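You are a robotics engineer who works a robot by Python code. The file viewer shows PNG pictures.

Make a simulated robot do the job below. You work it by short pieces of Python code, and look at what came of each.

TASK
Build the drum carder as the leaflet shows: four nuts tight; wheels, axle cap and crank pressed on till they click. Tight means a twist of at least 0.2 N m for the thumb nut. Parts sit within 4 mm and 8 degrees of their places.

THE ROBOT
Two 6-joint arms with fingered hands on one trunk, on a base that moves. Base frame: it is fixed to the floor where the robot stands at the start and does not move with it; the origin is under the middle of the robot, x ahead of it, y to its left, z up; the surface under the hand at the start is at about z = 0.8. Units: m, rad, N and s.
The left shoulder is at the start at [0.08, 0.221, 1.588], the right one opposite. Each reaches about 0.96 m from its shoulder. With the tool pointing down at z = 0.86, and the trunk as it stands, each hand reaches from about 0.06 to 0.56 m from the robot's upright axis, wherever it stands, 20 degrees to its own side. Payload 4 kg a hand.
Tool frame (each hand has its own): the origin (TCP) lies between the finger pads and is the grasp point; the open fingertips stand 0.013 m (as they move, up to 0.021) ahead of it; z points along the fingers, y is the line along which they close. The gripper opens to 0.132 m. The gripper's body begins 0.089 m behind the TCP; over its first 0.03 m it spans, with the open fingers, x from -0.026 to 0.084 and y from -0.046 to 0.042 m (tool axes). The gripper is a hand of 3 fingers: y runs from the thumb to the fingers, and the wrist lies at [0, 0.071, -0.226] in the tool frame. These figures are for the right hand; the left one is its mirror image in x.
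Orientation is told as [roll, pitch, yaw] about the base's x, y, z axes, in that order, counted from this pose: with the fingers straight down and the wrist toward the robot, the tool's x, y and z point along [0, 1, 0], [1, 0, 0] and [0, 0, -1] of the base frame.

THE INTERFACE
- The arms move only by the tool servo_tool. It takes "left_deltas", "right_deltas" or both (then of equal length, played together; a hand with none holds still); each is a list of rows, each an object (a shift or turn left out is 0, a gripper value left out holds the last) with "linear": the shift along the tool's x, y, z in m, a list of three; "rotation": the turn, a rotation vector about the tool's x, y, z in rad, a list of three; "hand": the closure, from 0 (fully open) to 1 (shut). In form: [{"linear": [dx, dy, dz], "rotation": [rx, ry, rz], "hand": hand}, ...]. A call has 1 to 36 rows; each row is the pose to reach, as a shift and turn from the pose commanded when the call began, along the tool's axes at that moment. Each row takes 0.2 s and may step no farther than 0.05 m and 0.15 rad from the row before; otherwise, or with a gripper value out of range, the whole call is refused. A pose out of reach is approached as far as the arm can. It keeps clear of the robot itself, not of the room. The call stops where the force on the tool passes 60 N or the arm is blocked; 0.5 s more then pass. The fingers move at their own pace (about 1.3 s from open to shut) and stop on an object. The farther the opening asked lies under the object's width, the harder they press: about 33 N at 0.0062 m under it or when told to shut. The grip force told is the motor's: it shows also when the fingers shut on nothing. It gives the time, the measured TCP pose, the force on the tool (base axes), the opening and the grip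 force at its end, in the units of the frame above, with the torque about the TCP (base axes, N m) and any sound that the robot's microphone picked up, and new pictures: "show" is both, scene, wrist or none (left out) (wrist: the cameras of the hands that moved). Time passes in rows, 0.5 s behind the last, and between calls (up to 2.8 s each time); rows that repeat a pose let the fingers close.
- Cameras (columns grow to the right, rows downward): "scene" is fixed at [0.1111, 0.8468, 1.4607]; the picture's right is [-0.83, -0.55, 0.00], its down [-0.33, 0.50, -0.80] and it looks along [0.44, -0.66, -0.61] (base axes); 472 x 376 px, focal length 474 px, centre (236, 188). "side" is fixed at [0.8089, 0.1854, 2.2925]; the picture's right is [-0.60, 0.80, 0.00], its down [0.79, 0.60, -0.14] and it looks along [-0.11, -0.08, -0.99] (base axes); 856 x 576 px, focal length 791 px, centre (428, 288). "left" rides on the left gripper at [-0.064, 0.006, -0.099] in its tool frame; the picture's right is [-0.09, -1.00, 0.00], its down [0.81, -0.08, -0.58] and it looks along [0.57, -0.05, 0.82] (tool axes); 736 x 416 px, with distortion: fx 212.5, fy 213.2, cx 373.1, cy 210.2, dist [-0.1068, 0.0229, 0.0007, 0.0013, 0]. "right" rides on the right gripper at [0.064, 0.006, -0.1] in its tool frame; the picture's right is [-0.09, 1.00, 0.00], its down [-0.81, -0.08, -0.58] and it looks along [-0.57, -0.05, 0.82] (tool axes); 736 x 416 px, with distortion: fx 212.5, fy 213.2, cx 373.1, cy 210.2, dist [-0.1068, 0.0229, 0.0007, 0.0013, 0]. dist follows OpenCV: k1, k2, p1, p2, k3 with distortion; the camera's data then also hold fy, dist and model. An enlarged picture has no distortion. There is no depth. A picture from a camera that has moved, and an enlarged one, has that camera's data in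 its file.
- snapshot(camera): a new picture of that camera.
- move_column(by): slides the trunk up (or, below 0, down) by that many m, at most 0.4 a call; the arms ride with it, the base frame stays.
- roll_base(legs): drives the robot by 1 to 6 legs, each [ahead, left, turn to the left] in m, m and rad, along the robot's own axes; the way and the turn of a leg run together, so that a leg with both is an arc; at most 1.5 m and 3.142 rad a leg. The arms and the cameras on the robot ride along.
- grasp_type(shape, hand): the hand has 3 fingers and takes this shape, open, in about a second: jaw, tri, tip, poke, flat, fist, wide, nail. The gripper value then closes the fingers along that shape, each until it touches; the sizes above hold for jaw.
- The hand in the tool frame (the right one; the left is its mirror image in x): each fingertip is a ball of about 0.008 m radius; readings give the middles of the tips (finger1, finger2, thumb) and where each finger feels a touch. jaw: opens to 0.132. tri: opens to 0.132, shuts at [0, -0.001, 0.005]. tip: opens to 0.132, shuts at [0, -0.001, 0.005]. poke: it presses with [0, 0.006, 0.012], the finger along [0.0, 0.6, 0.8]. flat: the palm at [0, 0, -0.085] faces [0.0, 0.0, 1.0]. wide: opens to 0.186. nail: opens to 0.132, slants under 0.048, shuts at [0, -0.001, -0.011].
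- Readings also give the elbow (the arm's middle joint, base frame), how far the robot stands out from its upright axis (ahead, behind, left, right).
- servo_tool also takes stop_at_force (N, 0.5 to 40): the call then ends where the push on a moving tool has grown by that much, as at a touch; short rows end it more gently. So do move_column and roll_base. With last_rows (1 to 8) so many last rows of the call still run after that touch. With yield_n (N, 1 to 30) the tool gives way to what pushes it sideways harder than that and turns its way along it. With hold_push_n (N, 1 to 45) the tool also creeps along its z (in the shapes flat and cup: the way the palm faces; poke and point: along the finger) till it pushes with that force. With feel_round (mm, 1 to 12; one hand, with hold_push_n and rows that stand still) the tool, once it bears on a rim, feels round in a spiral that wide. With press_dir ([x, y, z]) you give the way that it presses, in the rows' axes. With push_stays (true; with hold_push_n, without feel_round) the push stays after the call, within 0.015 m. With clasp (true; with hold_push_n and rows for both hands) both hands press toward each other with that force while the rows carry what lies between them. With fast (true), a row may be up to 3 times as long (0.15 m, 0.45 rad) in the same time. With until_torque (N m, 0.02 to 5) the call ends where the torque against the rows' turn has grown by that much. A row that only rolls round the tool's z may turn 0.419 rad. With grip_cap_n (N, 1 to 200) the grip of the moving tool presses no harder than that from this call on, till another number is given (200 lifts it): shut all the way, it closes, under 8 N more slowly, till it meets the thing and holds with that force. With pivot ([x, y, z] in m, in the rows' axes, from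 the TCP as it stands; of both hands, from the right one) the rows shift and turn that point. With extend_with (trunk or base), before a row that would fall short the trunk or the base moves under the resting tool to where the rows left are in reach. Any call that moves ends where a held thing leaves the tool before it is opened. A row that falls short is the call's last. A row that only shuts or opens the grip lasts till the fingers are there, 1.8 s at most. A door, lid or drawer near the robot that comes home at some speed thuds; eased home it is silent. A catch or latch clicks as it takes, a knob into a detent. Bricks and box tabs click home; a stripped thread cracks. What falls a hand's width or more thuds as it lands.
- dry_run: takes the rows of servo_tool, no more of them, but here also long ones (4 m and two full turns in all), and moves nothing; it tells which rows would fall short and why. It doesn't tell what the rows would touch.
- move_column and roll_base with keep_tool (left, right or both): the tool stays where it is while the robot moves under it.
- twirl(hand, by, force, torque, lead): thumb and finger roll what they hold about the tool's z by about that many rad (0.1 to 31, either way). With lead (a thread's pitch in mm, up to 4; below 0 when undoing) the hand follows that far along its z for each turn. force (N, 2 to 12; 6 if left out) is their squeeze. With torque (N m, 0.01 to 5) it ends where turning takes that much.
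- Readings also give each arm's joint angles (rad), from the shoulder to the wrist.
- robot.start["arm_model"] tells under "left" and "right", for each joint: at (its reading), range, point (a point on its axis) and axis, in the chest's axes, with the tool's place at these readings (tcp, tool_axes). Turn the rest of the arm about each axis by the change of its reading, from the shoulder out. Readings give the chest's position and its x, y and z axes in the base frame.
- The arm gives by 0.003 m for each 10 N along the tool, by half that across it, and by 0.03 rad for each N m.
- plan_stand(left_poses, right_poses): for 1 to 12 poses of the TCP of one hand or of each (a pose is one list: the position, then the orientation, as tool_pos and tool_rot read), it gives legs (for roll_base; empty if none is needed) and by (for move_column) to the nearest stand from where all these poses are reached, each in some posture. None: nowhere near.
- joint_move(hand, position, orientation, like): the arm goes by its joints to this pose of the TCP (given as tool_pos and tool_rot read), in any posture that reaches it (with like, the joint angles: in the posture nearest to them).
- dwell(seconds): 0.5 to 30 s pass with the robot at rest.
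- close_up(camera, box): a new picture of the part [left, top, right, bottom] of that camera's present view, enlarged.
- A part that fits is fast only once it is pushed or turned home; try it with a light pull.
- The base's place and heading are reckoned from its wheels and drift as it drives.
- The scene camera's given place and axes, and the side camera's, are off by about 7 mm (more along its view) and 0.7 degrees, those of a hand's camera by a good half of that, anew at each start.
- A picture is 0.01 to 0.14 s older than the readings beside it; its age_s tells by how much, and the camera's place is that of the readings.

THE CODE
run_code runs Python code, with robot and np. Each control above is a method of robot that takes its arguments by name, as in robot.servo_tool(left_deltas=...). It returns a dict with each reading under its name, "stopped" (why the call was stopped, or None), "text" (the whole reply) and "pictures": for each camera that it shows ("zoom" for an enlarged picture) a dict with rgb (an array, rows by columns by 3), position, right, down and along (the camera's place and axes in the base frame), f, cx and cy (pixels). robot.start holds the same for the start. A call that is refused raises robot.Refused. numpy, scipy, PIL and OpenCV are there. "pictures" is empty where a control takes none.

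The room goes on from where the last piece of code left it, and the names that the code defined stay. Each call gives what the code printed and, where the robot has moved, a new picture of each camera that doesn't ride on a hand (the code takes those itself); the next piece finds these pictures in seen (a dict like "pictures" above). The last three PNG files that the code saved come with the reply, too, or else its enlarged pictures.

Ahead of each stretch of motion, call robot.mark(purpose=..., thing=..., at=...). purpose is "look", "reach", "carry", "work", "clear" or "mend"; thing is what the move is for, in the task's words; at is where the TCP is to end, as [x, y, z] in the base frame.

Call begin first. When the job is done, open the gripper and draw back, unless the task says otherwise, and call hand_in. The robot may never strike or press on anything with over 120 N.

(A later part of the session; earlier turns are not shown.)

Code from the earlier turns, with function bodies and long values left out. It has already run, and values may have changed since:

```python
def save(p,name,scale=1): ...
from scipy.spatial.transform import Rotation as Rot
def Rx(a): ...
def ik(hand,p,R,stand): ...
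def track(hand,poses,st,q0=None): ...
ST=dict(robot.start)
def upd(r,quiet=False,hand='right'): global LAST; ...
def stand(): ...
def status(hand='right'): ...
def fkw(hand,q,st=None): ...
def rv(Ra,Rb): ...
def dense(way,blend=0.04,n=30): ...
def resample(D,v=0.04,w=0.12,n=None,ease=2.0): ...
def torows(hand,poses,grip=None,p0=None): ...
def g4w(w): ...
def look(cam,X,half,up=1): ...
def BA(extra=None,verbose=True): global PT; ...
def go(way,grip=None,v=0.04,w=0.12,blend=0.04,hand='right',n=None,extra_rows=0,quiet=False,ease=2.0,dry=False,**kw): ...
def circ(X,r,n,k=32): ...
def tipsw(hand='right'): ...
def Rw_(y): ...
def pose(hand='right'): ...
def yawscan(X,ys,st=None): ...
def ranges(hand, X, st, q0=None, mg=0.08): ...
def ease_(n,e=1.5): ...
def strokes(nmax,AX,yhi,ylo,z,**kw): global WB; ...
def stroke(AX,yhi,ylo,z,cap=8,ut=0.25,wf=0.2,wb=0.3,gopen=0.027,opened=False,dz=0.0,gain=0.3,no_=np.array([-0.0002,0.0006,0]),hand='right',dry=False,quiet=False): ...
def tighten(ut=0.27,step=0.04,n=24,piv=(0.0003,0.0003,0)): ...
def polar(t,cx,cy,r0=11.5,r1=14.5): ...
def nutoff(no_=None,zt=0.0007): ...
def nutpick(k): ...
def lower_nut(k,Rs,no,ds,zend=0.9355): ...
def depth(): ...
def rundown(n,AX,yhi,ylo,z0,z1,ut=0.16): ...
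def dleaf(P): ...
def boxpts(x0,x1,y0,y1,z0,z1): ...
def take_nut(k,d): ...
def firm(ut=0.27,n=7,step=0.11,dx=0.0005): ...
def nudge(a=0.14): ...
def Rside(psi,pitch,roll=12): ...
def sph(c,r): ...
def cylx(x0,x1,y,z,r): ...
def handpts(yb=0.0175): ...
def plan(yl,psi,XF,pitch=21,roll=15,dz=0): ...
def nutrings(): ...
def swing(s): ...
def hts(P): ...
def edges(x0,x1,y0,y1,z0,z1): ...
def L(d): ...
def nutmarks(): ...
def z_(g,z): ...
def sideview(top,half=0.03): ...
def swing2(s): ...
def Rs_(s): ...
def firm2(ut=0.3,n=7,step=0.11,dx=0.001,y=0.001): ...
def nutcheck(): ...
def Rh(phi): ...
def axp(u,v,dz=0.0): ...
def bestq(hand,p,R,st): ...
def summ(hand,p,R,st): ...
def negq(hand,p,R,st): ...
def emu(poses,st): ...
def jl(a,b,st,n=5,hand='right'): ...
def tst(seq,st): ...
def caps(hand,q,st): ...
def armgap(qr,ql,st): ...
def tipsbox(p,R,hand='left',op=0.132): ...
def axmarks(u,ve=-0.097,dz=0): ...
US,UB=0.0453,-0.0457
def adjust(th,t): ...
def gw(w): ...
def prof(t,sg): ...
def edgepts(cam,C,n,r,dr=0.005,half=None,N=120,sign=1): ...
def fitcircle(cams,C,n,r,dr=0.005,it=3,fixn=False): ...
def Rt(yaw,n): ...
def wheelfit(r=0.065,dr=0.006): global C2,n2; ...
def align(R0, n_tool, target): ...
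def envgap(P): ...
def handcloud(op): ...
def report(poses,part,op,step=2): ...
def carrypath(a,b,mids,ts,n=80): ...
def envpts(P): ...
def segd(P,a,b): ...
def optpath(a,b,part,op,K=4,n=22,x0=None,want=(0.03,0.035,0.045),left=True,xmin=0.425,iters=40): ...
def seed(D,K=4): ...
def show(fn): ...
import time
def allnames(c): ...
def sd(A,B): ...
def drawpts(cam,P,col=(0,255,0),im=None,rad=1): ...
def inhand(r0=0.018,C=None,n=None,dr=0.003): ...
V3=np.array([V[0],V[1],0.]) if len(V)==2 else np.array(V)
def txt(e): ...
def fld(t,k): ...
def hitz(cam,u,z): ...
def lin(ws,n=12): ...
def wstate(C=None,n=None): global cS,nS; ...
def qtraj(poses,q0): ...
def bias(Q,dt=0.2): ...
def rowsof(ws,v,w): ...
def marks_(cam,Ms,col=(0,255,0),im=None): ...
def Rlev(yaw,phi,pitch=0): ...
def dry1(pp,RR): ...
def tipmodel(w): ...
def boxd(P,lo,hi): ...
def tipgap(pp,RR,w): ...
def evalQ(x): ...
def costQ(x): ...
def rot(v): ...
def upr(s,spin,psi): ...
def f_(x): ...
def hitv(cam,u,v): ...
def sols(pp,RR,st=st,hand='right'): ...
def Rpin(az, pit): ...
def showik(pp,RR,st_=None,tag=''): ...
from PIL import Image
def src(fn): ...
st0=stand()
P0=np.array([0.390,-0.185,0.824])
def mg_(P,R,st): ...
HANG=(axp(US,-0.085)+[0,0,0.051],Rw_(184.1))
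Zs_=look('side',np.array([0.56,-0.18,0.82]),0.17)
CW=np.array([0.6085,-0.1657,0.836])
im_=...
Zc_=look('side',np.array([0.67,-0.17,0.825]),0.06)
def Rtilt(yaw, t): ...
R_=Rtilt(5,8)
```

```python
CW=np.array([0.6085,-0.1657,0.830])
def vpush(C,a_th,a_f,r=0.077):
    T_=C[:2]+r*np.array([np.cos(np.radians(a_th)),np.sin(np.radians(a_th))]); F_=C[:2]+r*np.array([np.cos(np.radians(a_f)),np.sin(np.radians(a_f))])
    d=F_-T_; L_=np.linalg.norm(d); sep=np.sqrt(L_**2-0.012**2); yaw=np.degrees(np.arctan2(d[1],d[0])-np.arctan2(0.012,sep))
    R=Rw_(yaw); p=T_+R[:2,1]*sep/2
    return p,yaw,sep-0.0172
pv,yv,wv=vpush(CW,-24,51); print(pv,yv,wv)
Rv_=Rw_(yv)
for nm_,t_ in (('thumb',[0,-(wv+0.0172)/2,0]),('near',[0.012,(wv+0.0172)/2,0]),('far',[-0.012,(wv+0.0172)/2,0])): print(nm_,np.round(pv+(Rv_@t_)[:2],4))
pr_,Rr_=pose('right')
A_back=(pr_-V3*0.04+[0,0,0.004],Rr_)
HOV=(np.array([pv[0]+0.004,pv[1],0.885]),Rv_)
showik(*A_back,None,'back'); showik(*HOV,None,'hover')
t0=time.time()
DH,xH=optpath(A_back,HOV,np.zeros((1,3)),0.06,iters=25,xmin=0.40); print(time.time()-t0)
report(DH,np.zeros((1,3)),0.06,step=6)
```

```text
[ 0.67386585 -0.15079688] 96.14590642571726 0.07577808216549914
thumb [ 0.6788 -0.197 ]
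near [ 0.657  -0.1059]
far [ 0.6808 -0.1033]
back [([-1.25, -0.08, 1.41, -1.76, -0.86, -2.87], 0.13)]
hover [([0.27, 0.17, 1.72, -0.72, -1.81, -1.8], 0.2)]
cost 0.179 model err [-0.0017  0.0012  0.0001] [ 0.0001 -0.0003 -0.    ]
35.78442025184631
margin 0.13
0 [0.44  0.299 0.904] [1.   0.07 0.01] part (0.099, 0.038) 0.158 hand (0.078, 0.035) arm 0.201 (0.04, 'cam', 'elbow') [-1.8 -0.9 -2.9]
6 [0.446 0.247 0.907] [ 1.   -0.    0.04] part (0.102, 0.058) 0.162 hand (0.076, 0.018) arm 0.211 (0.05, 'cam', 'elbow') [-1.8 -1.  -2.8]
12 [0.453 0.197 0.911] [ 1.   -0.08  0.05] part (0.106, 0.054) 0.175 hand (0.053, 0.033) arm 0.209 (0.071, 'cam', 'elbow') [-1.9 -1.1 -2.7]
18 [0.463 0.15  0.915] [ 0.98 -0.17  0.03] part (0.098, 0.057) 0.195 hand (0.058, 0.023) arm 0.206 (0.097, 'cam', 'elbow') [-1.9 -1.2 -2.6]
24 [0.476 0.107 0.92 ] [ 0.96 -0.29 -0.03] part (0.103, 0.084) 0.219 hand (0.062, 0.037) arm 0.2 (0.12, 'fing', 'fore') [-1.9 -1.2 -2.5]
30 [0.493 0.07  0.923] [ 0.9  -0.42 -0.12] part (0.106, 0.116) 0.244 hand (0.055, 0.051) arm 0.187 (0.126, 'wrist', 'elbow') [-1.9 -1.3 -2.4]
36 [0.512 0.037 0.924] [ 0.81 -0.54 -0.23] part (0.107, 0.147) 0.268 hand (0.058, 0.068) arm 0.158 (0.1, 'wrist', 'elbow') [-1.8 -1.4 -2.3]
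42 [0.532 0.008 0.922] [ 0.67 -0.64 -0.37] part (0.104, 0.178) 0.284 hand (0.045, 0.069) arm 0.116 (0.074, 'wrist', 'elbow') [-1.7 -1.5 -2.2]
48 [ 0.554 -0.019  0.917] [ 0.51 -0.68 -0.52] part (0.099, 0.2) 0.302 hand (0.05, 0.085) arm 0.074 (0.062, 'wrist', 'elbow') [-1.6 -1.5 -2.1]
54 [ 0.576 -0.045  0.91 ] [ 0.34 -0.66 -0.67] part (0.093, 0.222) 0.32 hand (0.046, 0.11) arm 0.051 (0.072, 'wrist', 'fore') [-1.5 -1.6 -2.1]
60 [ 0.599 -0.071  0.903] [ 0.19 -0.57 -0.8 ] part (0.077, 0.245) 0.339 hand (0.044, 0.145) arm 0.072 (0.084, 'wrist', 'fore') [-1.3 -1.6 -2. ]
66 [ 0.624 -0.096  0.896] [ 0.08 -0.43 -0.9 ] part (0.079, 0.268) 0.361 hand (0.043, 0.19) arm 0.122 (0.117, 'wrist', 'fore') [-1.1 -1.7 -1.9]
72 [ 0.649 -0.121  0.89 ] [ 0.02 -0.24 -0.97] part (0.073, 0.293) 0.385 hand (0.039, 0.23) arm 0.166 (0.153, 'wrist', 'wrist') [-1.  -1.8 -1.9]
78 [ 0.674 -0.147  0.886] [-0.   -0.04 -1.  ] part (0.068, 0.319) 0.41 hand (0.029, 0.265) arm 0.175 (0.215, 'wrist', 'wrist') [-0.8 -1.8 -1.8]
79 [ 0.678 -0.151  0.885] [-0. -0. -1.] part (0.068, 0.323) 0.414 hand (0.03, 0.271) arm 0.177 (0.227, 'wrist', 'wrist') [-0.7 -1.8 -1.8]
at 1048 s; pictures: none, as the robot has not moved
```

```python
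pl_,Rl_=pose('left'); ql0=np.array(ST['left_joint angles'])
upL=(pl_+np.array([0.0,0.0,0.105]),Rl_)
qup=[a for a in ik('left',*upL,stand()) if a[0][5]<0][0][0]; print('qup',qup.round(2))
qpk=np.array([0.62,-0.28,0,1.25,-0.55,-1.25,-1.54])
qm1=np.array([0.05,0.45,0,1.75,-0.65,-1.95,-1.54]); qm2=np.array([0.55,-0.25,0,2.05,-0.6,-1.75,-1.54])
def bez(Q,n):
    out=[]
    for t in np.linspace(0,1,n):
        B=list(Q)
        while len(B)>1: B=[B[i]*(1-t)+B[i+1]*t for i in range(len(B)-1)]
        out.append(B[0])
    return out
QLs=bez([qup,qm1,qm2,qpk],60); DLp=[fkw('left',q) for q in QLs]
e_=upL[0]-DLp[0][0]; eR_=rv(DLp[0][1],upL[1])
DLp=[(p+e_*(1-t),R@Rot.from_rotvec(eR_*(1-t)).as_matrix()) for (p,R),t in zip(DLp,np.linspace(0,1,60))]
DLall=dense([(pl_,Rl_),(pl_+V3*0.002+[0,0,0.02],Rl_),upL,DLp[6]],[0.008,0.025])+DLp[7:]
DRall=dense([(pr_,Rr_),A_back,DH[4]],0.012)+DH[5:]
nL=len(resample(DLall,0.04,0.12)); nR=len(resample(DRall,0.035,0.12)); print(nL,nR)
nn=max(nL,nR); PL_=resample(DLall,0.04,0.12,nn,3); PR_=resample(DRall,0.035,0.12,nn,3)
mL,QL_=track('left',PL_,stand(),ql0); mR,QR_=track('right',PR_,stand(),ST['right_joint angles']); print(mL,mR)
HCL=handcloud(0.132)*[-1,1,1]
for i in range(nn):
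    p,R=PL_[i]; c=caps('left',QL_[i],stand()); Pc=p+HCL@R.T
    tbl=boxd(np.c_[Pc[:,0]+0.047*Pc[:,1],Pc[:,1],Pc[:,2]],np.array([0.385,-1,0.]),np.array([1,0.65,0.80])).min()
    print(i,np.round(p,3),'table %.3f'%tbl,'carder',envgap(Pc)[1],'leaf %.3f'%dleaf(Pc).min(),'ymax %.2f'%max(Pc[:,1].max(),c['wrist'][0][1]+0.07),armgap(QR_[i],QL_[i],stand()),'| R',np.round(PR_[i][0],3))
```

```text
qup [-0.36  0.66  0.    1.3  -0.76 -1.97 -1.73]
26 31
0.037249166898586816 0.15131767364574022
0 [0.66  0.361 0.901] table 0.087 carder 0.0 leaf 0.039 ymax 0.45 (0.051, 'cam', 'elbow') | R [0.474 0.302 0.901]
1 [0.661 0.361 0.918] table 0.104 carder 0.0 leaf 0.047 ymax 0.45 (0.047, 'cam', 'elbow') | R [0.456 0.301 0.902]
2 [0.66  0.361 0.946] table 0.132 carder 0.0 leaf 0.061 ymax 0.45 (0.047, 'cam', 'elbow') | R [0.442 0.281 0.905]
3 [0.66  0.361 0.98 ] table 0.166 carder 0.016 leaf 0.079 ymax 0.45 (0.059, 'cam', 'elbow') | R [0.446 0.246 0.907]
4 [0.652 0.383 0.999] table 0.184 carder 0.024 leaf 0.091 ymax 0.47 (0.074, 'cam', 'elbow') | R [0.451 0.21  0.909]
5 [0.643 0.416 0.997] table 0.180 carder 0.021 leaf 0.093 ymax 0.51 (0.097, 'cam', 'elbow') | R [0.457 0.175 0.913]
6 [0.63  0.446 0.992] table 0.174 carder 0.015 leaf 0.097 ymax 0.54 (0.127, 'cam', 'elbow') | R [0.465 0.141 0.916]
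7 [0.612 0.474 0.984] table 0.164 carder 0.012 leaf 0.104 ymax 0.56 (0.147, 'hand', 'elbow') | R [0.474 0.112 0.92 ]
8 [0.592 0.499 0.974] table 0.153 carder 0.028 leaf 0.113 ymax 0.59 (0.146, 'wrist', 'elbow') | R [0.484 0.089 0.922]
9 [0.569 0.522 0.962] table 0.141 carder 0.016 leaf 0.123 ymax 0.61 (0.139, 'wrist', 'elbow') | R [0.493 0.07  0.923]
10 [0.545 0.541 0.949] table 0.127 carder 0.003 leaf 0.134 ymax 0.62 (0.131, 'wrist', 'elbow') | R [0.502 0.053 0.924]
11 [0.519 0.558 0.935] table 0.112 carder 0.0 leaf 0.146 ymax 0.64 (0.126, 'wrist', 'elbow') | R [0.511 0.038 0.924]
12 [0.493 0.571 0.919] table 0.096 carder 0.0 leaf 0.159 ymax 0.65 (0.125, 'wrist', 'elbow') | R [0.52  0.025 0.923]
13 [0.465 0.582 0.902] table 0.079 carder 0.0 leaf 0.172 ymax 0.66 (0.129, 'wrist', 'elbow') | R [0.529 0.013 0.922]
14 [0.438 0.59  0.885] table 0.062 carder 0.004 leaf 0.186 ymax 0.66 (0.14, 'wrist', 'elbow') | R [0.537 0.001 0.921]
15 [0.41  0.595 0.866] table 0.044 carder 0.026 leaf 0.205 ymax 0.67 (0.156, 'wrist', 'elbow') | R [ 0.546 -0.01   0.919]
16 [0.382 0.596 0.847] table 0.029 carder 0.024 leaf 0.226 ymax 0.67 (0.178, 'wrist', 'elbow') | R [ 0.555 -0.021  0.916]
17 [0.355 0.595 0.827] table 0.017 carder 0.039 leaf 0.250 ymax 0.67 (0.204, 'wrist', 'elbow') | R [ 0.563 -0.031  0.914]
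18 [0.328 0.591 0.806] table -0.003 carder 0.064 leaf 0.275 ymax 0.66 (0.232, 'wrist', 'elbow') | R [ 0.572 -0.041  0.911]
19 [0.303 0.584 0.784] table -0.021 carder 0.088 leaf 0.301 ymax 0.65 (0.263, 'wrist', 'elbow') | R [ 0.581 -0.051  0.908]
20 [0.279 0.575 0.762] table 0.003 carder 0.112 leaf 0.324 ymax 0.64 (0.277, 'fore', 'elbow') | R [ 0.59  -0.061  0.906]
21 [0.256 0.563 0.74 ] table 0.026 carder 0.134 leaf 0.348 ymax 0.63 (0.273, 'elbow', 'elbow') | R [ 0.6   -0.071  0.903]
22 [0.235 0.549 0.718] table 0.047 carder 0.156 leaf 0.370 ymax 0.62 (0.266, 'elbow', 'elbow') | R [ 0.61  -0.081  0.9  ]
23 [0.215 0.533 0.696] table 0.066 carder 0.176 leaf 0.392 ymax 0.61 (0.263, 'elbow', 'elbow') | R [ 0.62  -0.091  0.897]
24 [0.197 0.515 0.673] table 0.085 carder 0.195 leaf 0.414 ymax 0.59 (0.262, 'elbow', 'elbow') | R [ 0.63  -0.102  0.895]
25 [0.18  0.496 0.651] table 0.103 carder 0.213 leaf 0.435 ymax 0.58 (0.265, 'elbow', 'elbow') | R [ 0.641 -0.112  0.892]
26 [0.163 0.476 0.63 ] table 0.119 carder 0.23 leaf 0.456 ymax 0.56 (0.271, 'elbow', 'elbow') | R [ 0.651 -0.123  0.89 ]
27 [0.148 0.454 0.609] table 0.135 carder 0.246 leaf 0.477 ymax 0.55 (0.28, 'elbow', 'elbow') | R [ 0.662 -0.134  0.888]
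28 [0.136 0.434 0.593] table 0.148 carder 0.259 leaf 0.495 ymax 0.54 (0.289, 'elbow', 'elbow') | R [ 0.671 -0.143  0.886]
29 [0.129 0.422 0.583] table 0.155 carder 0.267 leaf 0.505 ymax 0.53 (0.295, 'elbow', 'elbow') | R [ 0.676 -0.149  0.885]
30 [0.127 0.418 0.58 ] table 0.158 carder 0.27 leaf 0.508 ymax 0.53 (0.297, 'elbow', 'elbow') | R [ 0.678 -0.151  0.885]
at 1048 s; pictures: none, as the robot has not moved
```

```python
def evalL(DLall,nn,show=True):
    PL_=resample(DLall,0.04,0.12,nn,3); PR_=resample(DRall,0.035,0.12,nn,3)
    mL,QL_=track('left',PL_,stand(),ql0); mR,QR_=track('right',PR_,stand(),ST['right_joint angles']); print(mL,mR)
    if QL_ is None: return None
    s_=stand(); trk=np.array([s_[0]-0.02*np.cos(s_[2]),s_[1]-0.02*np.sin(s_[2])])
    for i in range(0,nn,2):
        p,R=PL_[i]; c=caps('left',QL_[i],stand()); Pc=p+HCL@R.T
        tbl=boxd(np.c_[Pc[:,0]+0.047*Pc[:,1],Pc[:,1],Pc[:,2]],np.array([0.385,-1,0.]),np.array([1,0.65,0.80])).min()
        if show: print(i,np.round(p,3),'tab %.3f'%tbl,'card',envgap(Pc)[1],'ymax %.2f'%max(Pc[:,1].max(),c['wrist'][0][1]+0.07),armgap(QR_[i],QL_[i],stand()),'elb-trunk %.3f'%np.linalg.norm(c['elbow'][0][:2]-trk),np.round(QL_[i][[0,1,3,4,5,6]],2))
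    return PL_,PR_
wayL=[(pl_,Rl_),(pl_+V3*0.002+[0,0,0.02],Rl_),(np.array([0.66,0.361,1.008]),Rw_(-90)),(np.array([0.25,0.44,0.985]),Rw_(-125)),(np.array([0.20,0.45,0.76]),Rw_(-115))]
DLall=dense(wayL,[0.008,0.03,0.10])
print(len(resample(DLall,0.04,0.12)))
PL_,PR_=evalL(DLall,31)
```

```text
21
-0.013965145660761014 0.15131767364574022
0 [0.66  0.361 0.9  ] tab 0.085 card 0.0 ymax 0.45 (0.051, 'cam', 'elbow') elb-trunk 0.357 [-0.36  0.61  1.09 -0.7  -1.78 -1.54]
2 [0.661 0.361 0.934] tab 0.120 card 0.0 ymax 0.45 (0.045, 'cam', 'elbow') elb-trunk 0.358 [-0.36  0.62  1.18 -0.72 -1.83 -1.63]
4 [0.66  0.361 0.986] tab 0.172 card 0.01 ymax 0.45 (0.067, 'cam', 'elbow') elb-trunk 0.360 [-0.37  0.63  1.32 -0.74 -1.89 -1.79]
6 [0.62  0.369 1.006] tab 0.192 card 0.026 ymax 0.46 (0.097, 'cam', 'elbow') elb-trunk 0.340 [-0.35  0.52  1.56 -0.75 -1.92 -1.97]
8 [0.569 0.379 1.003] tab 0.189 card 0.023 ymax 0.47 (0.097, 'wrist', 'elbow') elb-trunk 0.313 [-0.33  0.39  1.78 -0.74 -1.92 -2.09]
10 [0.518 0.388 1.   ] tab 0.186 card 0.02 ymax 0.48 (0.081, 'wrist', 'elbow') elb-trunk 0.290 [-0.3   0.25  1.97 -0.72 -1.91 -2.2 ]
12 [0.468 0.398 0.997] tab 0.183 card 0.049 ymax 0.49 (0.094, 'wrist', 'elbow') elb-trunk 0.269 [-0.26  0.12  2.14 -0.68 -1.89 -2.3 ]
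14 [0.417 0.408 0.994] tab 0.180 card 0.056 ymax 0.50 (0.117, 'wrist', 'fing') elb-trunk 0.252 [-0.21 -0.01  2.3  -0.62 -1.84 -2.39]
16 [0.366 0.418 0.992] tab 0.178 card 0.088 ymax 0.50 (0.123, 'wrist', 'fing') elb-trunk 0.237 [-0.14 -0.16  2.43 -0.55 -1.77 -2.48]
18 [0.316 0.427 0.986] tab 0.172 card 0.127 ymax 0.51 (0.178, 'wrist', 'fing') elb-trunk 0.224 [-0.03 -0.31  2.54 -0.45 -1.67 -2.59]
20 [0.271 0.436 0.963] tab 0.154 card 0.163 ymax 0.52 (0.25, 'wrist', 'wrist') elb-trunk 0.208 [ 0.12 -0.48  2.58 -0.34 -1.48 -2.68]
22 [0.24  0.442 0.923] tab 0.129 card 0.188 ymax 0.52 (0.281, 'elbow', 'elbow') elb-trunk 0.192 [ 0.25 -0.61  2.52 -0.27 -1.26 -2.74]
24 [0.225 0.445 0.873] tab 0.105 card 0.198 ymax 0.53 (0.285, 'upper', 'upper') elb-trunk 0.184 [ 0.31 -0.67  2.4  -0.27 -1.09 -2.72]
26 [0.214 0.447 0.823] tab 0.100 card 0.205 ymax 0.53 (0.286, 'upper', 'upper') elb-trunk 0.176 [ 0.36 -0.68  2.26 -0.29 -0.94 -2.67]
28 [0.204 0.449 0.777] tab 0.108 card 0.217 ymax 0.54 (0.288, 'upper', 'upper') elb-trunk 0.166 [ 0.4  -0.68  2.12 -0.32 -0.81 -2.63]
30 [0.2  0.45 0.76] tab 0.113 card 0.221 ymax 0.54 (0.288, 'upper', 'upper') elb-trunk 0.162 [ 0.42 -0.67  2.07 -0.33 -0.76 -2.62]
at 1048 s; pictures: none, as the robot has not moved
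```

```python
wayL=[(pl_,Rl_),(pl_+V3*0.002+[0,0,0.02],Rl_),(np.array([0.66,0.361,1.01]),Rw_(-90)),(np.array([0.42,0.42,0.995]),Rw_(-105)),(np.array([0.27,0.455,0.90]),Rw_(-100)),(np.array([0.225,0.455,0.72]),Rw_(-95))]
DLall=dense(wayL,[0.008,0.03,0.08,0.08])
PL_,PR_=evalL(DLall,31)
gR_=[g4w(0.0148+(wv-0.0148)*np.clip((i-16)/10,0,1)) for i in range(31)]
gR_=[None if i<=16 else g for i,g in enumerate(gR_)]
rowsR=torows('right',PR_,gR_); rowsL=torows('left',PL_)
print(robot.dry_run(left_deltas=rowsL,right_deltas=rowsR)['text'][:600])
```

```text
0.06788369006540962 0.15131767364574022
0 [0.66  0.361 0.9  ] tab 0.085 card 0.0 ymax 0.45 (0.051, 'cam', 'elbow') elb-trunk 0.357 [-0.36  0.61  1.09 -0.7  -1.78 -1.54]
2 [0.661 0.361 0.933] tab 0.119 card 0.0 ymax 0.45 (0.045, 'cam', 'elbow') elb-trunk 0.358 [-0.36  0.62  1.18 -0.72 -1.83 -1.63]
4 [0.66  0.361 0.983] tab 0.169 card 0.01 ymax 0.45 (0.068, 'cam', 'elbow') elb-trunk 0.360 [-0.37  0.63  1.31 -0.74 -1.89 -1.78]
6 [0.625 0.37  1.008] tab 0.194 card 0.028 ymax 0.46 (0.098, 'cam', 'elbow') elb-trunk 0.344 [-0.35  0.54  1.54 -0.76 -1.93 -1.95]
8 [0.576 0.382 1.005] tab 0.191 card 0.025 ymax 0.47 (0.101, 'wrist', 'elbow') elb-trunk 0.320 [-0.33  0.41  1.74 -0.75 -1.94 -2.06]
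10 [0.528 0.394 1.002] tab 0.188 card 0.022 ymax 0.49 (0.082, 'wrist', 'elbow') elb-trunk 0.298 [-0.29  0.29  1.93 -0.74 -1.94 -2.15]
12 [0.479 0.406 0.998] tab 0.184 card 0.036 ymax 0.50 (0.088, 'wrist', 'elbow') elb-trunk 0.278 [-0.25  0.16  2.09 -0.71 -1.92 -2.24]
14 [0.431 0.417 0.988] tab 0.174 card 0.048 ymax 0.51 (0.126, 'wrist', 'fore') elb-trunk 0.259 [-0.2   0.03  2.22 -0.68 -1.88 -2.29]
16 [0.385 0.428 0.97 ] tab 0.156 card 0.075 ymax 0.52 (0.122, 'wrist', 'fing') elb-trunk 0.242 [-0.14 -0.1   2.31 -0.64 -1.81 -2.3 ]
18 [0.342 0.438 0.946] tab 0.132 card 0.115 ymax 0.53 (0.162, 'wrist', 'fing') elb-trunk 0.229 [-0.07 -0.24  2.36 -0.6  -1.7  -2.29]
20 [0.303 0.447 0.916] tab 0.107 card 0.154 ymax 0.54 (0.201, 'wrist', 'wrist') elb-trunk 0.219 [ 0.01 -0.38  2.36 -0.58 -1.57 -2.26]
22 [0.272 0.453 0.876] tab 0.090 card 0.17 ymax 0.54 (0.262, 'wrist', 'wrist') elb-trunk 0.212 [ 0.09 -0.48  2.31 -0.56 -1.41 -2.22]
24 [0.253 0.455 0.83 ] tab 0.087 card 0.179 ymax 0.55 (0.298, 'upper', 'upper') elb-trunk 0.206 [ 0.14 -0.53  2.21 -0.57 -1.27 -2.15]
26 [0.24  0.455 0.781] tab 0.099 card 0.19 ymax 0.55 (0.299, 'upper', 'upper') elb-trunk 0.203 [ 0.17 -0.55  2.07 -0.6  -1.14 -2.06]
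28 [0.229 0.455 0.736] tab 0.090 card 0.196 ymax 0.55 (0.3, 'upper', 'upper') elb-trunk 0.198 [ 0.2  -0.55  1.94 -0.64 -1.03 -1.98]
30 [0.225 0.455 0.72 ] tab 0.091 card 0.2 ymax 0.55 (0.3, 'upper', 'upper') elb-trunk 0.196 [ 0.21 -0.54  1.89 -0.66 -0.99 -1.95]
every row is in reach
left fingertips at the last pose, as now bent (base frame): [[0.212, 0.379, 0.713], [0.236, 0.376, 0.713], [0.238, 0.526, 0.714]]
right fingertips at the last pose, as now bent (base frame): [[0.664, -0.145, 0.879], [0.687, -0.142, 0.879], [0.678, -0.174, 0.879]]
at 1048 s; pictures: scene, side
```

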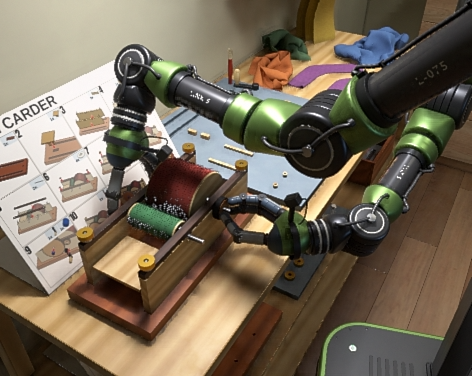

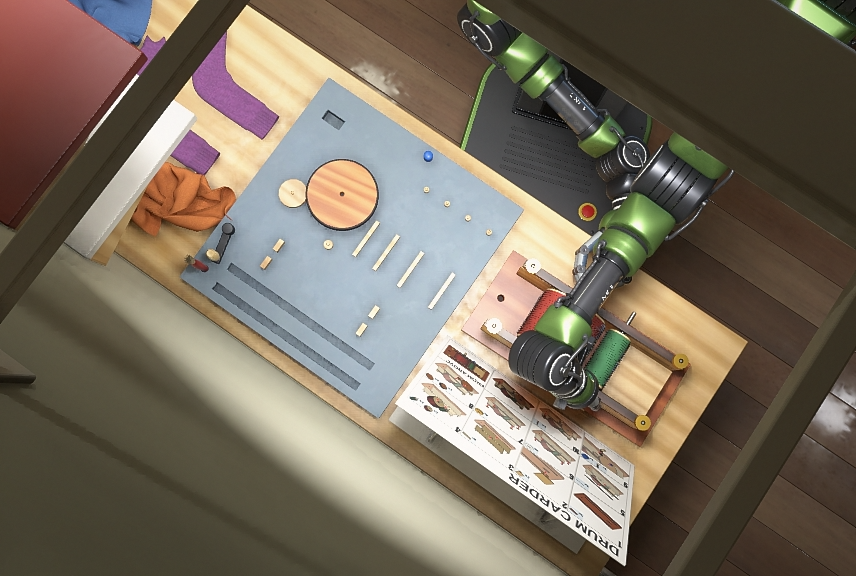

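```python
wayL=[(pl_,Rl_),(pl_+V3*0.004+[0,0,0.015],Rl_),(pl_+V3*0.005+[0,0,0.06],Rl_),(np.array([0.662,0.361,1.012]),Rw_(-88)),(np.array([0.42,0.42,0.995]),Rw_(-108)),(np.array([0.27,0.455,0.90]),Rw_(-100)),(np.array([0.225,0.455,0.72]),Rw_(-95))]
DLall=dense(wayL,[0.006,0.01,0.025,0.08,0.08])
PL_,PR_=evalL(DLall,31,show=False)
rowsR=torows('right',PR_,gR_); rowsL=torows('left',PL_)
d=robot.dry_run(left_deltas=rowsL,right_deltas=rowsR)['text']; print(d[:60]); assert d.startswith('every row')
robot.mark(purpose='reach',thing='big wheel',at=[float(x) for x in HOV[0]])
r=upd(robot.servo_tool(left_deltas=rowsL,right_deltas=rowsR)); status('left')
print(ST['right_fingertips'])
Zh_=look('right',np.array([0.66,-0.16,0.825]),0.11)
im_=marks_(Zh_,[circ(CW+[0,0,0.006],0.065,[0,0,1],48),circ([0.6634,-0.2434,0.824],0.028,[0,0,1],24),circ([0.70,-0.128,0.824],0.009,[0,0,1],12)])
im_=marks_(Zh_,[tipsw()],col=(255,0,0),im=im_); save(im_,'a.png',1.5)
```

```text
0.06344504928540418 0.15131767364574022
every row is in reach
left fingertips at the last pose, as n
t 1054.5 stopped None | pos [ 0.6785 -0.1514  0.8826] rpy [ 1.000e-02 -2.500e-01  9.598e+01] F [-0.3, 0.2, 0.0] T [0.01, -0.02, -0.01] w 0.0756 gf 0.0 q [0.264, 0.182, 0.0, 1.71, -0.719, -1.805, -1.791]
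   > left joints allow a turn about the tool's z of: [0.0, -1.745]
   > right joints allow a turn about the tool's z of: [0.349, -1.222]
t 1054.5 stopped None | pos [0.2254 0.4549 0.7176] rpy [  0.14  -0.18 -94.93] F [-0.1, 0.7, 0.0] T [0.05, -0.01, 0.01] w 0.132 gf 0.1 q [0.227, -0.534, 0.0, 1.88, -0.649, -0.977, -1.963]
   > left joints allow a turn about the tool's z of: [0.0, -1.745]
   > right joints allow a turn about the tool's z of: [0.349, -1.222]
[[0.0117, 0.0464, 0.0046], [-0.0117, 0.0457, 0.005], [0.0008, -0.0469, 0.0038]]
at 1055 s; pictures: scene, side, a.png
```

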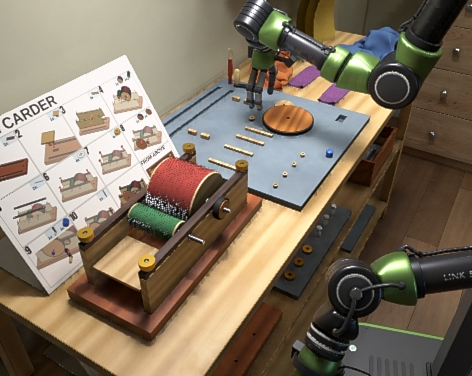

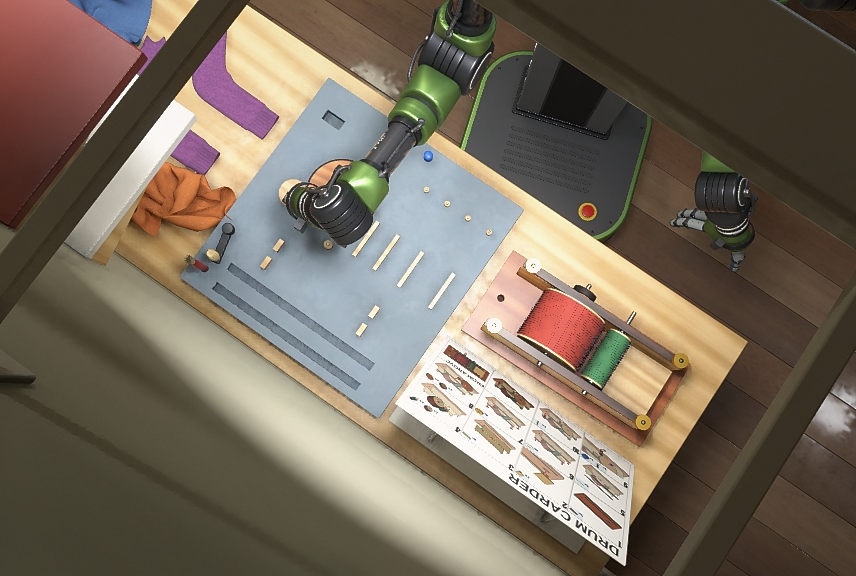

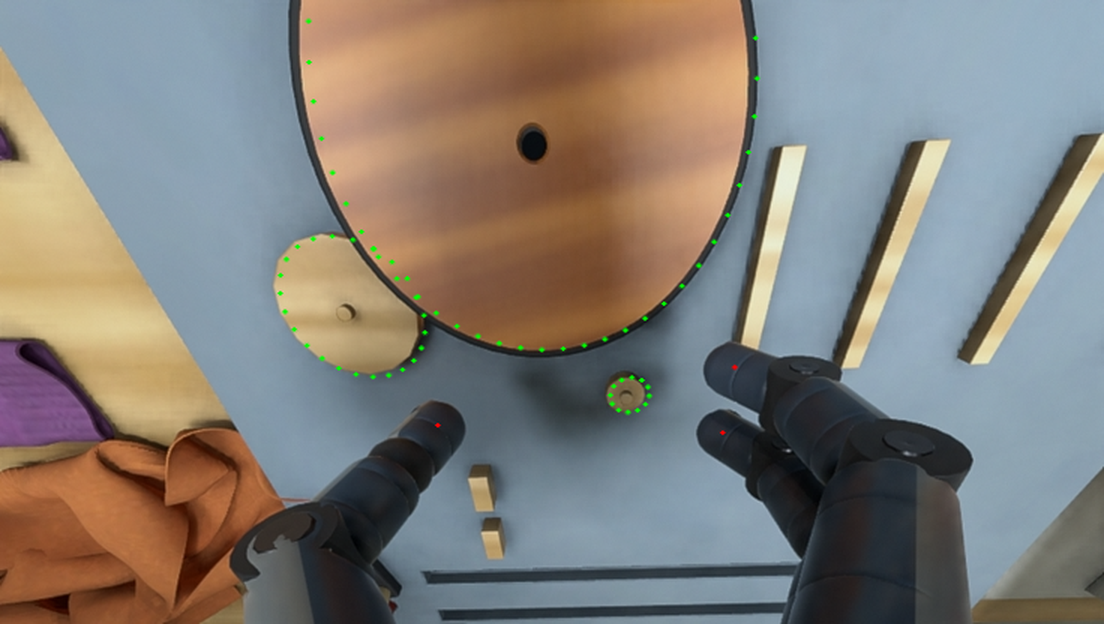

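```python
nutcheck()
z1=robot.close_up(camera='scene',box=[0,130,130,300])['pictures']['zoom']; save(z1,'a.png',2)
z2=robot.close_up(camera='side',box=[395,335,535,470])['pictures']['zoom']; 
Image.fromarray(z2['rgb']).rotate(180+35,Image.BICUBIC,expand=True).resize((1300,1250),Image.LANCZOS).save('c.png')
```

```text
at 1055 s; pictures: b.png, a.png, c.png
```

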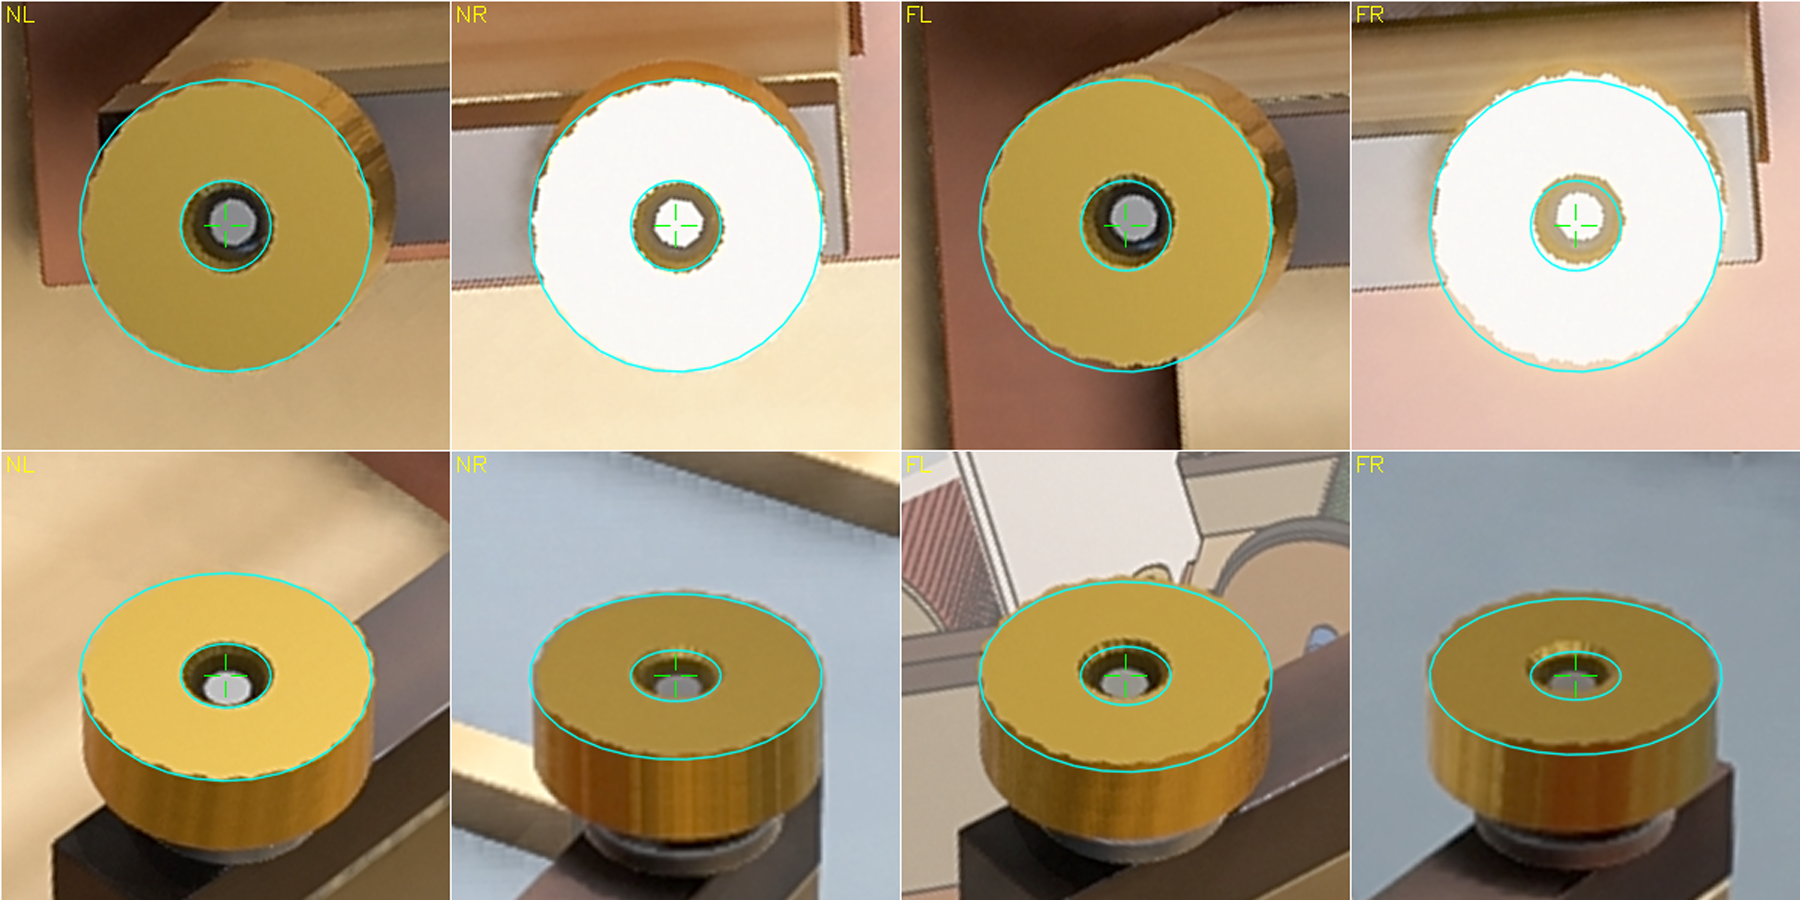

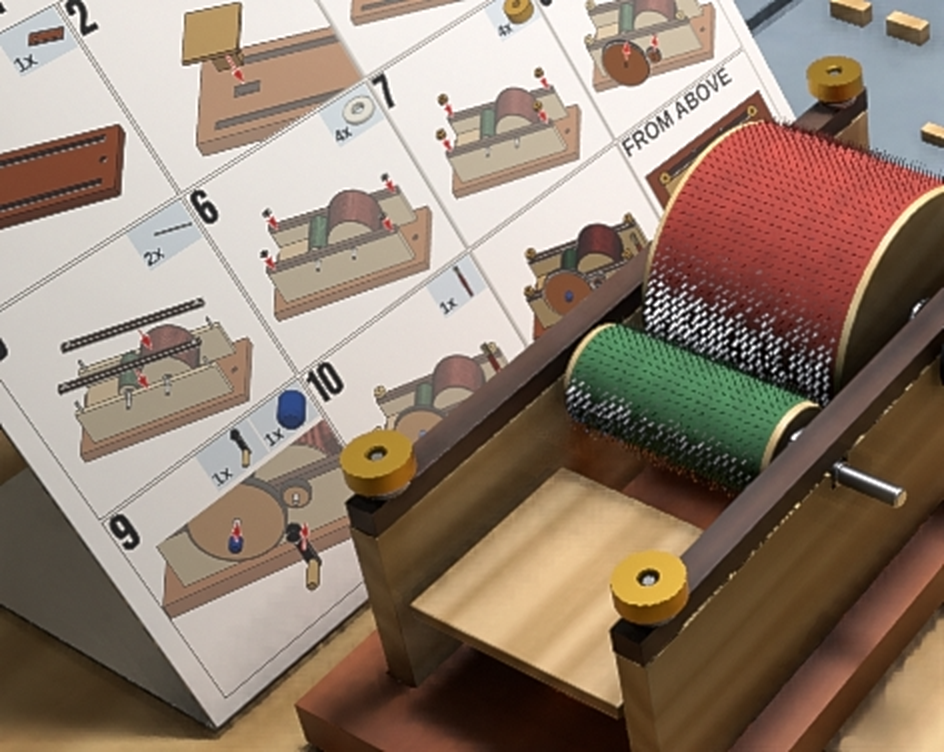

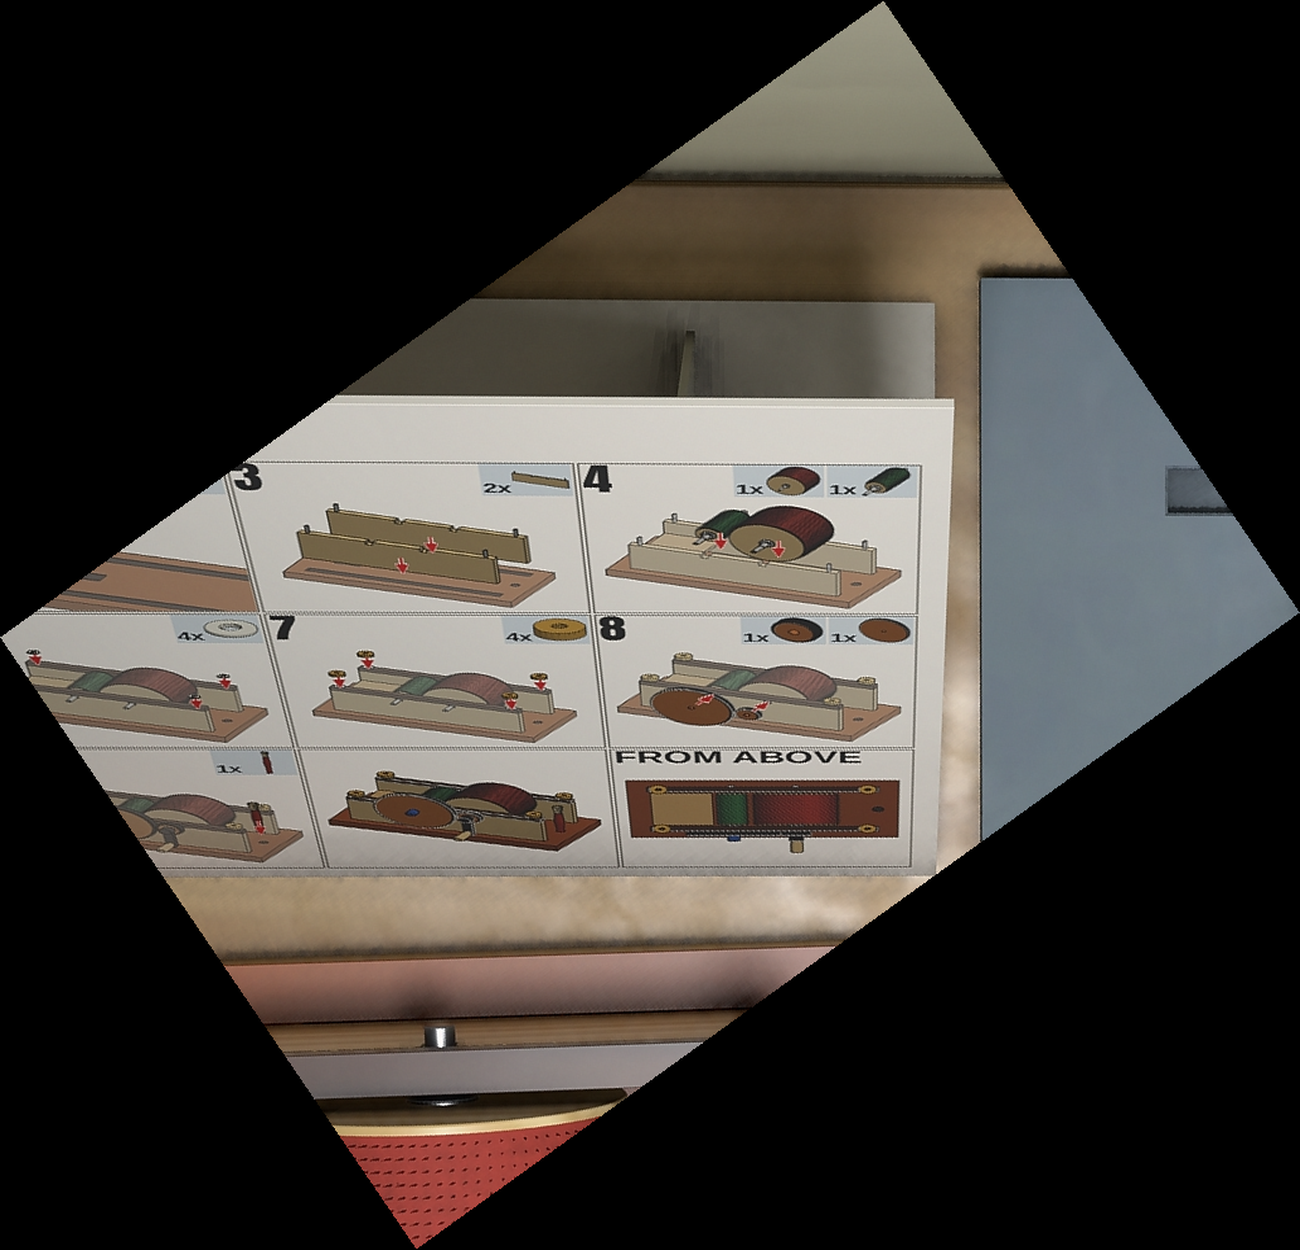

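```python
CWh=CW+[0,-0.0015,0]
pv,yv,wv2=vpush(CWh,-24,51); dpush=np.array([0.4395-CWh[0],-0.185-CWh[1],0]); Lp=np.linalg.norm(dpush); dpush/=Lp
p_start=np.array([*pv,0.8345])-dpush*0.004
robot.mark(purpose='reach',thing='big wheel',at=[float(x) for x in p_start])
r=go([(p_start,Rw_(yv))],v=0.016,ease=1.5)
print(ST.get('right_touch'),ST['right_fingertips'])
Zh_=look('right',np.array([0.66,-0.16,0.825]),0.09); save(Zh_,'a.png',1.5)
```

```text
t 1056.0 stopped None | pos [ 0.6792 -0.15    0.835 ] rpy [7.000e-02 9.000e-02 9.637e+01] F [-0.2, 0.7, -0.5] T [0.03, 0.01, -0.02] w 0.0756 gf 0.1 q [0.26, 0.162, 0.0, 1.595, -0.709, -1.702, -1.705]
   > right joints allow a turn about the tool's z of: [0.524, -1.222]
[None, [-0.0121, 0.0135, 0.0139], None] [[0.0117, 0.0464, 0.0046], [-0.0117, 0.0457, 0.005], [0.0008, -0.0469, 0.0038]]
at 1056 s; pictures: scene, side, a.png
```

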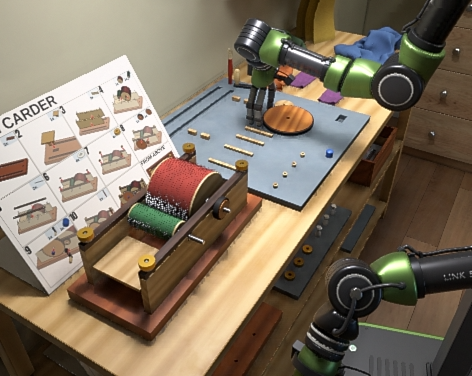

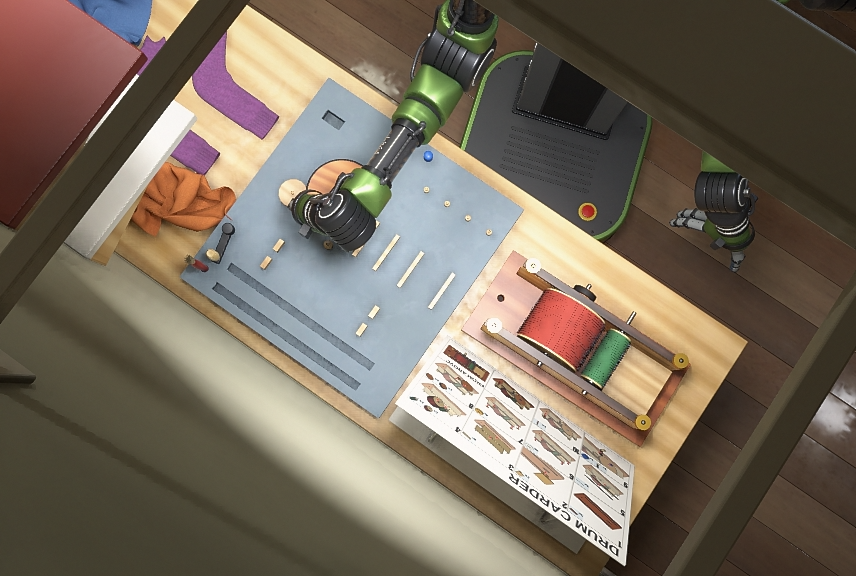

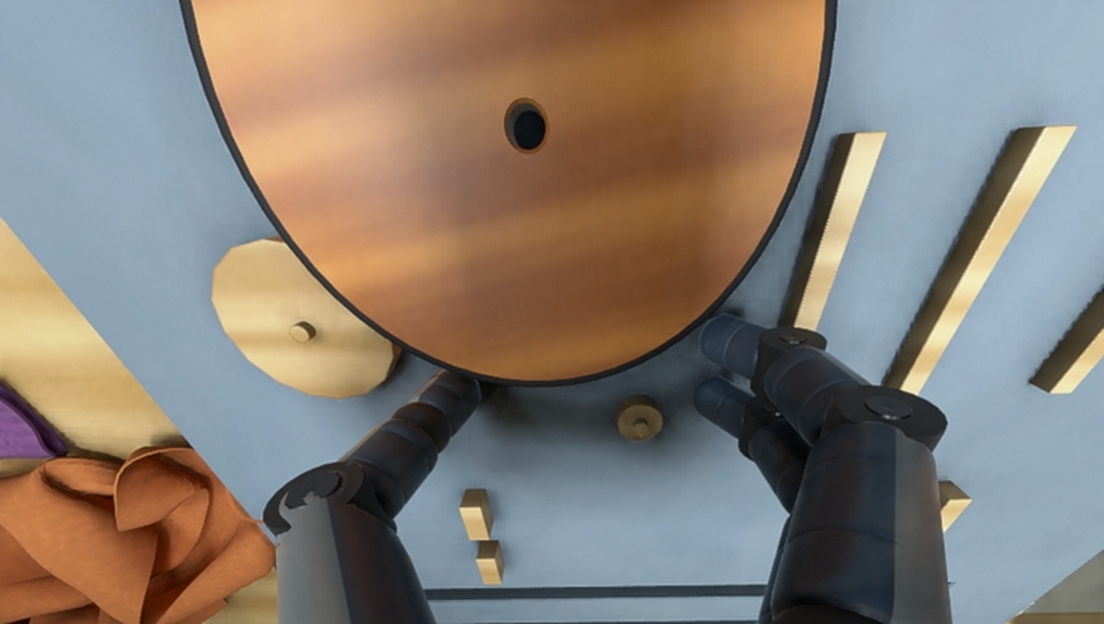

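```python
ST.pop('right_touch',None)
p_,R_=pose('right')
p_end=np.array([*pv,0.8345])+dpush*(Lp-0.005)
robot.mark(purpose='work',thing='big wheel',at=[float(x) for x in p_end])
r=go([(p_end,Rw_(yv))],v=0.014,ease=3.5)
print(fld(LAST['text'],'right_touch'),ST['right_fingertips'])
Cn=np.array([0.4445,-0.1845,0.830])
Zh_=look('right',np.array([0.47,-0.18,0.825]),0.11); save(marks_(Zh_,[circ(Cn,0.065,[0,0,1],48)]),'a.png',1.5)
Zc_=look('scene',Cn,0.08)
im_=marks_(Zc_,[circ(Cn,0.065,[0,0,1],48)])
im_=marks_(Zc_,[[np.array([0.4325-0.047*(y+0.185),y,0.8172]) for y in np.linspace(-0.3,-0.05,20)],[np.array([0.389-0.047*y,y,0.80]) for y in np.linspace(-0.3,-0.05,20)]],col=(255,0,0),im=im_); save(im_,'b.png',2.5)
```

```text
IK: lim margin 0.29, maxstep 0.04, end q [ 0.29 -0.3   0.    2.06 -0.7  -1.7  -1.73] min|q6| 1.70
t 1059.6 stopped None | pos [ 0.5091 -0.1713  0.8338] rpy [ 7.00e-02 -4.00e-02  9.62e+01] F [1.0, 0.1, 0.0] T [0.01, 0.01, 0.0] w 0.0759 gf 0.1 q [0.278, -0.293, 0.0, 2.061, -0.707, -1.7, -1.724]
   > right_touch: [[0.0172, 0.0409, 0.0057], -, [0.0068, -0.0428, 0.0035]]
   > right joints allow a turn about the tool's z of: [0.349, -0.524]
[[0.0172, 0.0409, 0.0057], -, [0.0068, -0.0428, 0.0035]] [[0.0121, 0.046, 0.0054], [-0.0117, 0.0457, 0.005], [0.0008, -0.0469, 0.0038]]
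at 1060 s; pictures: scene, side, a.png, b.png
```

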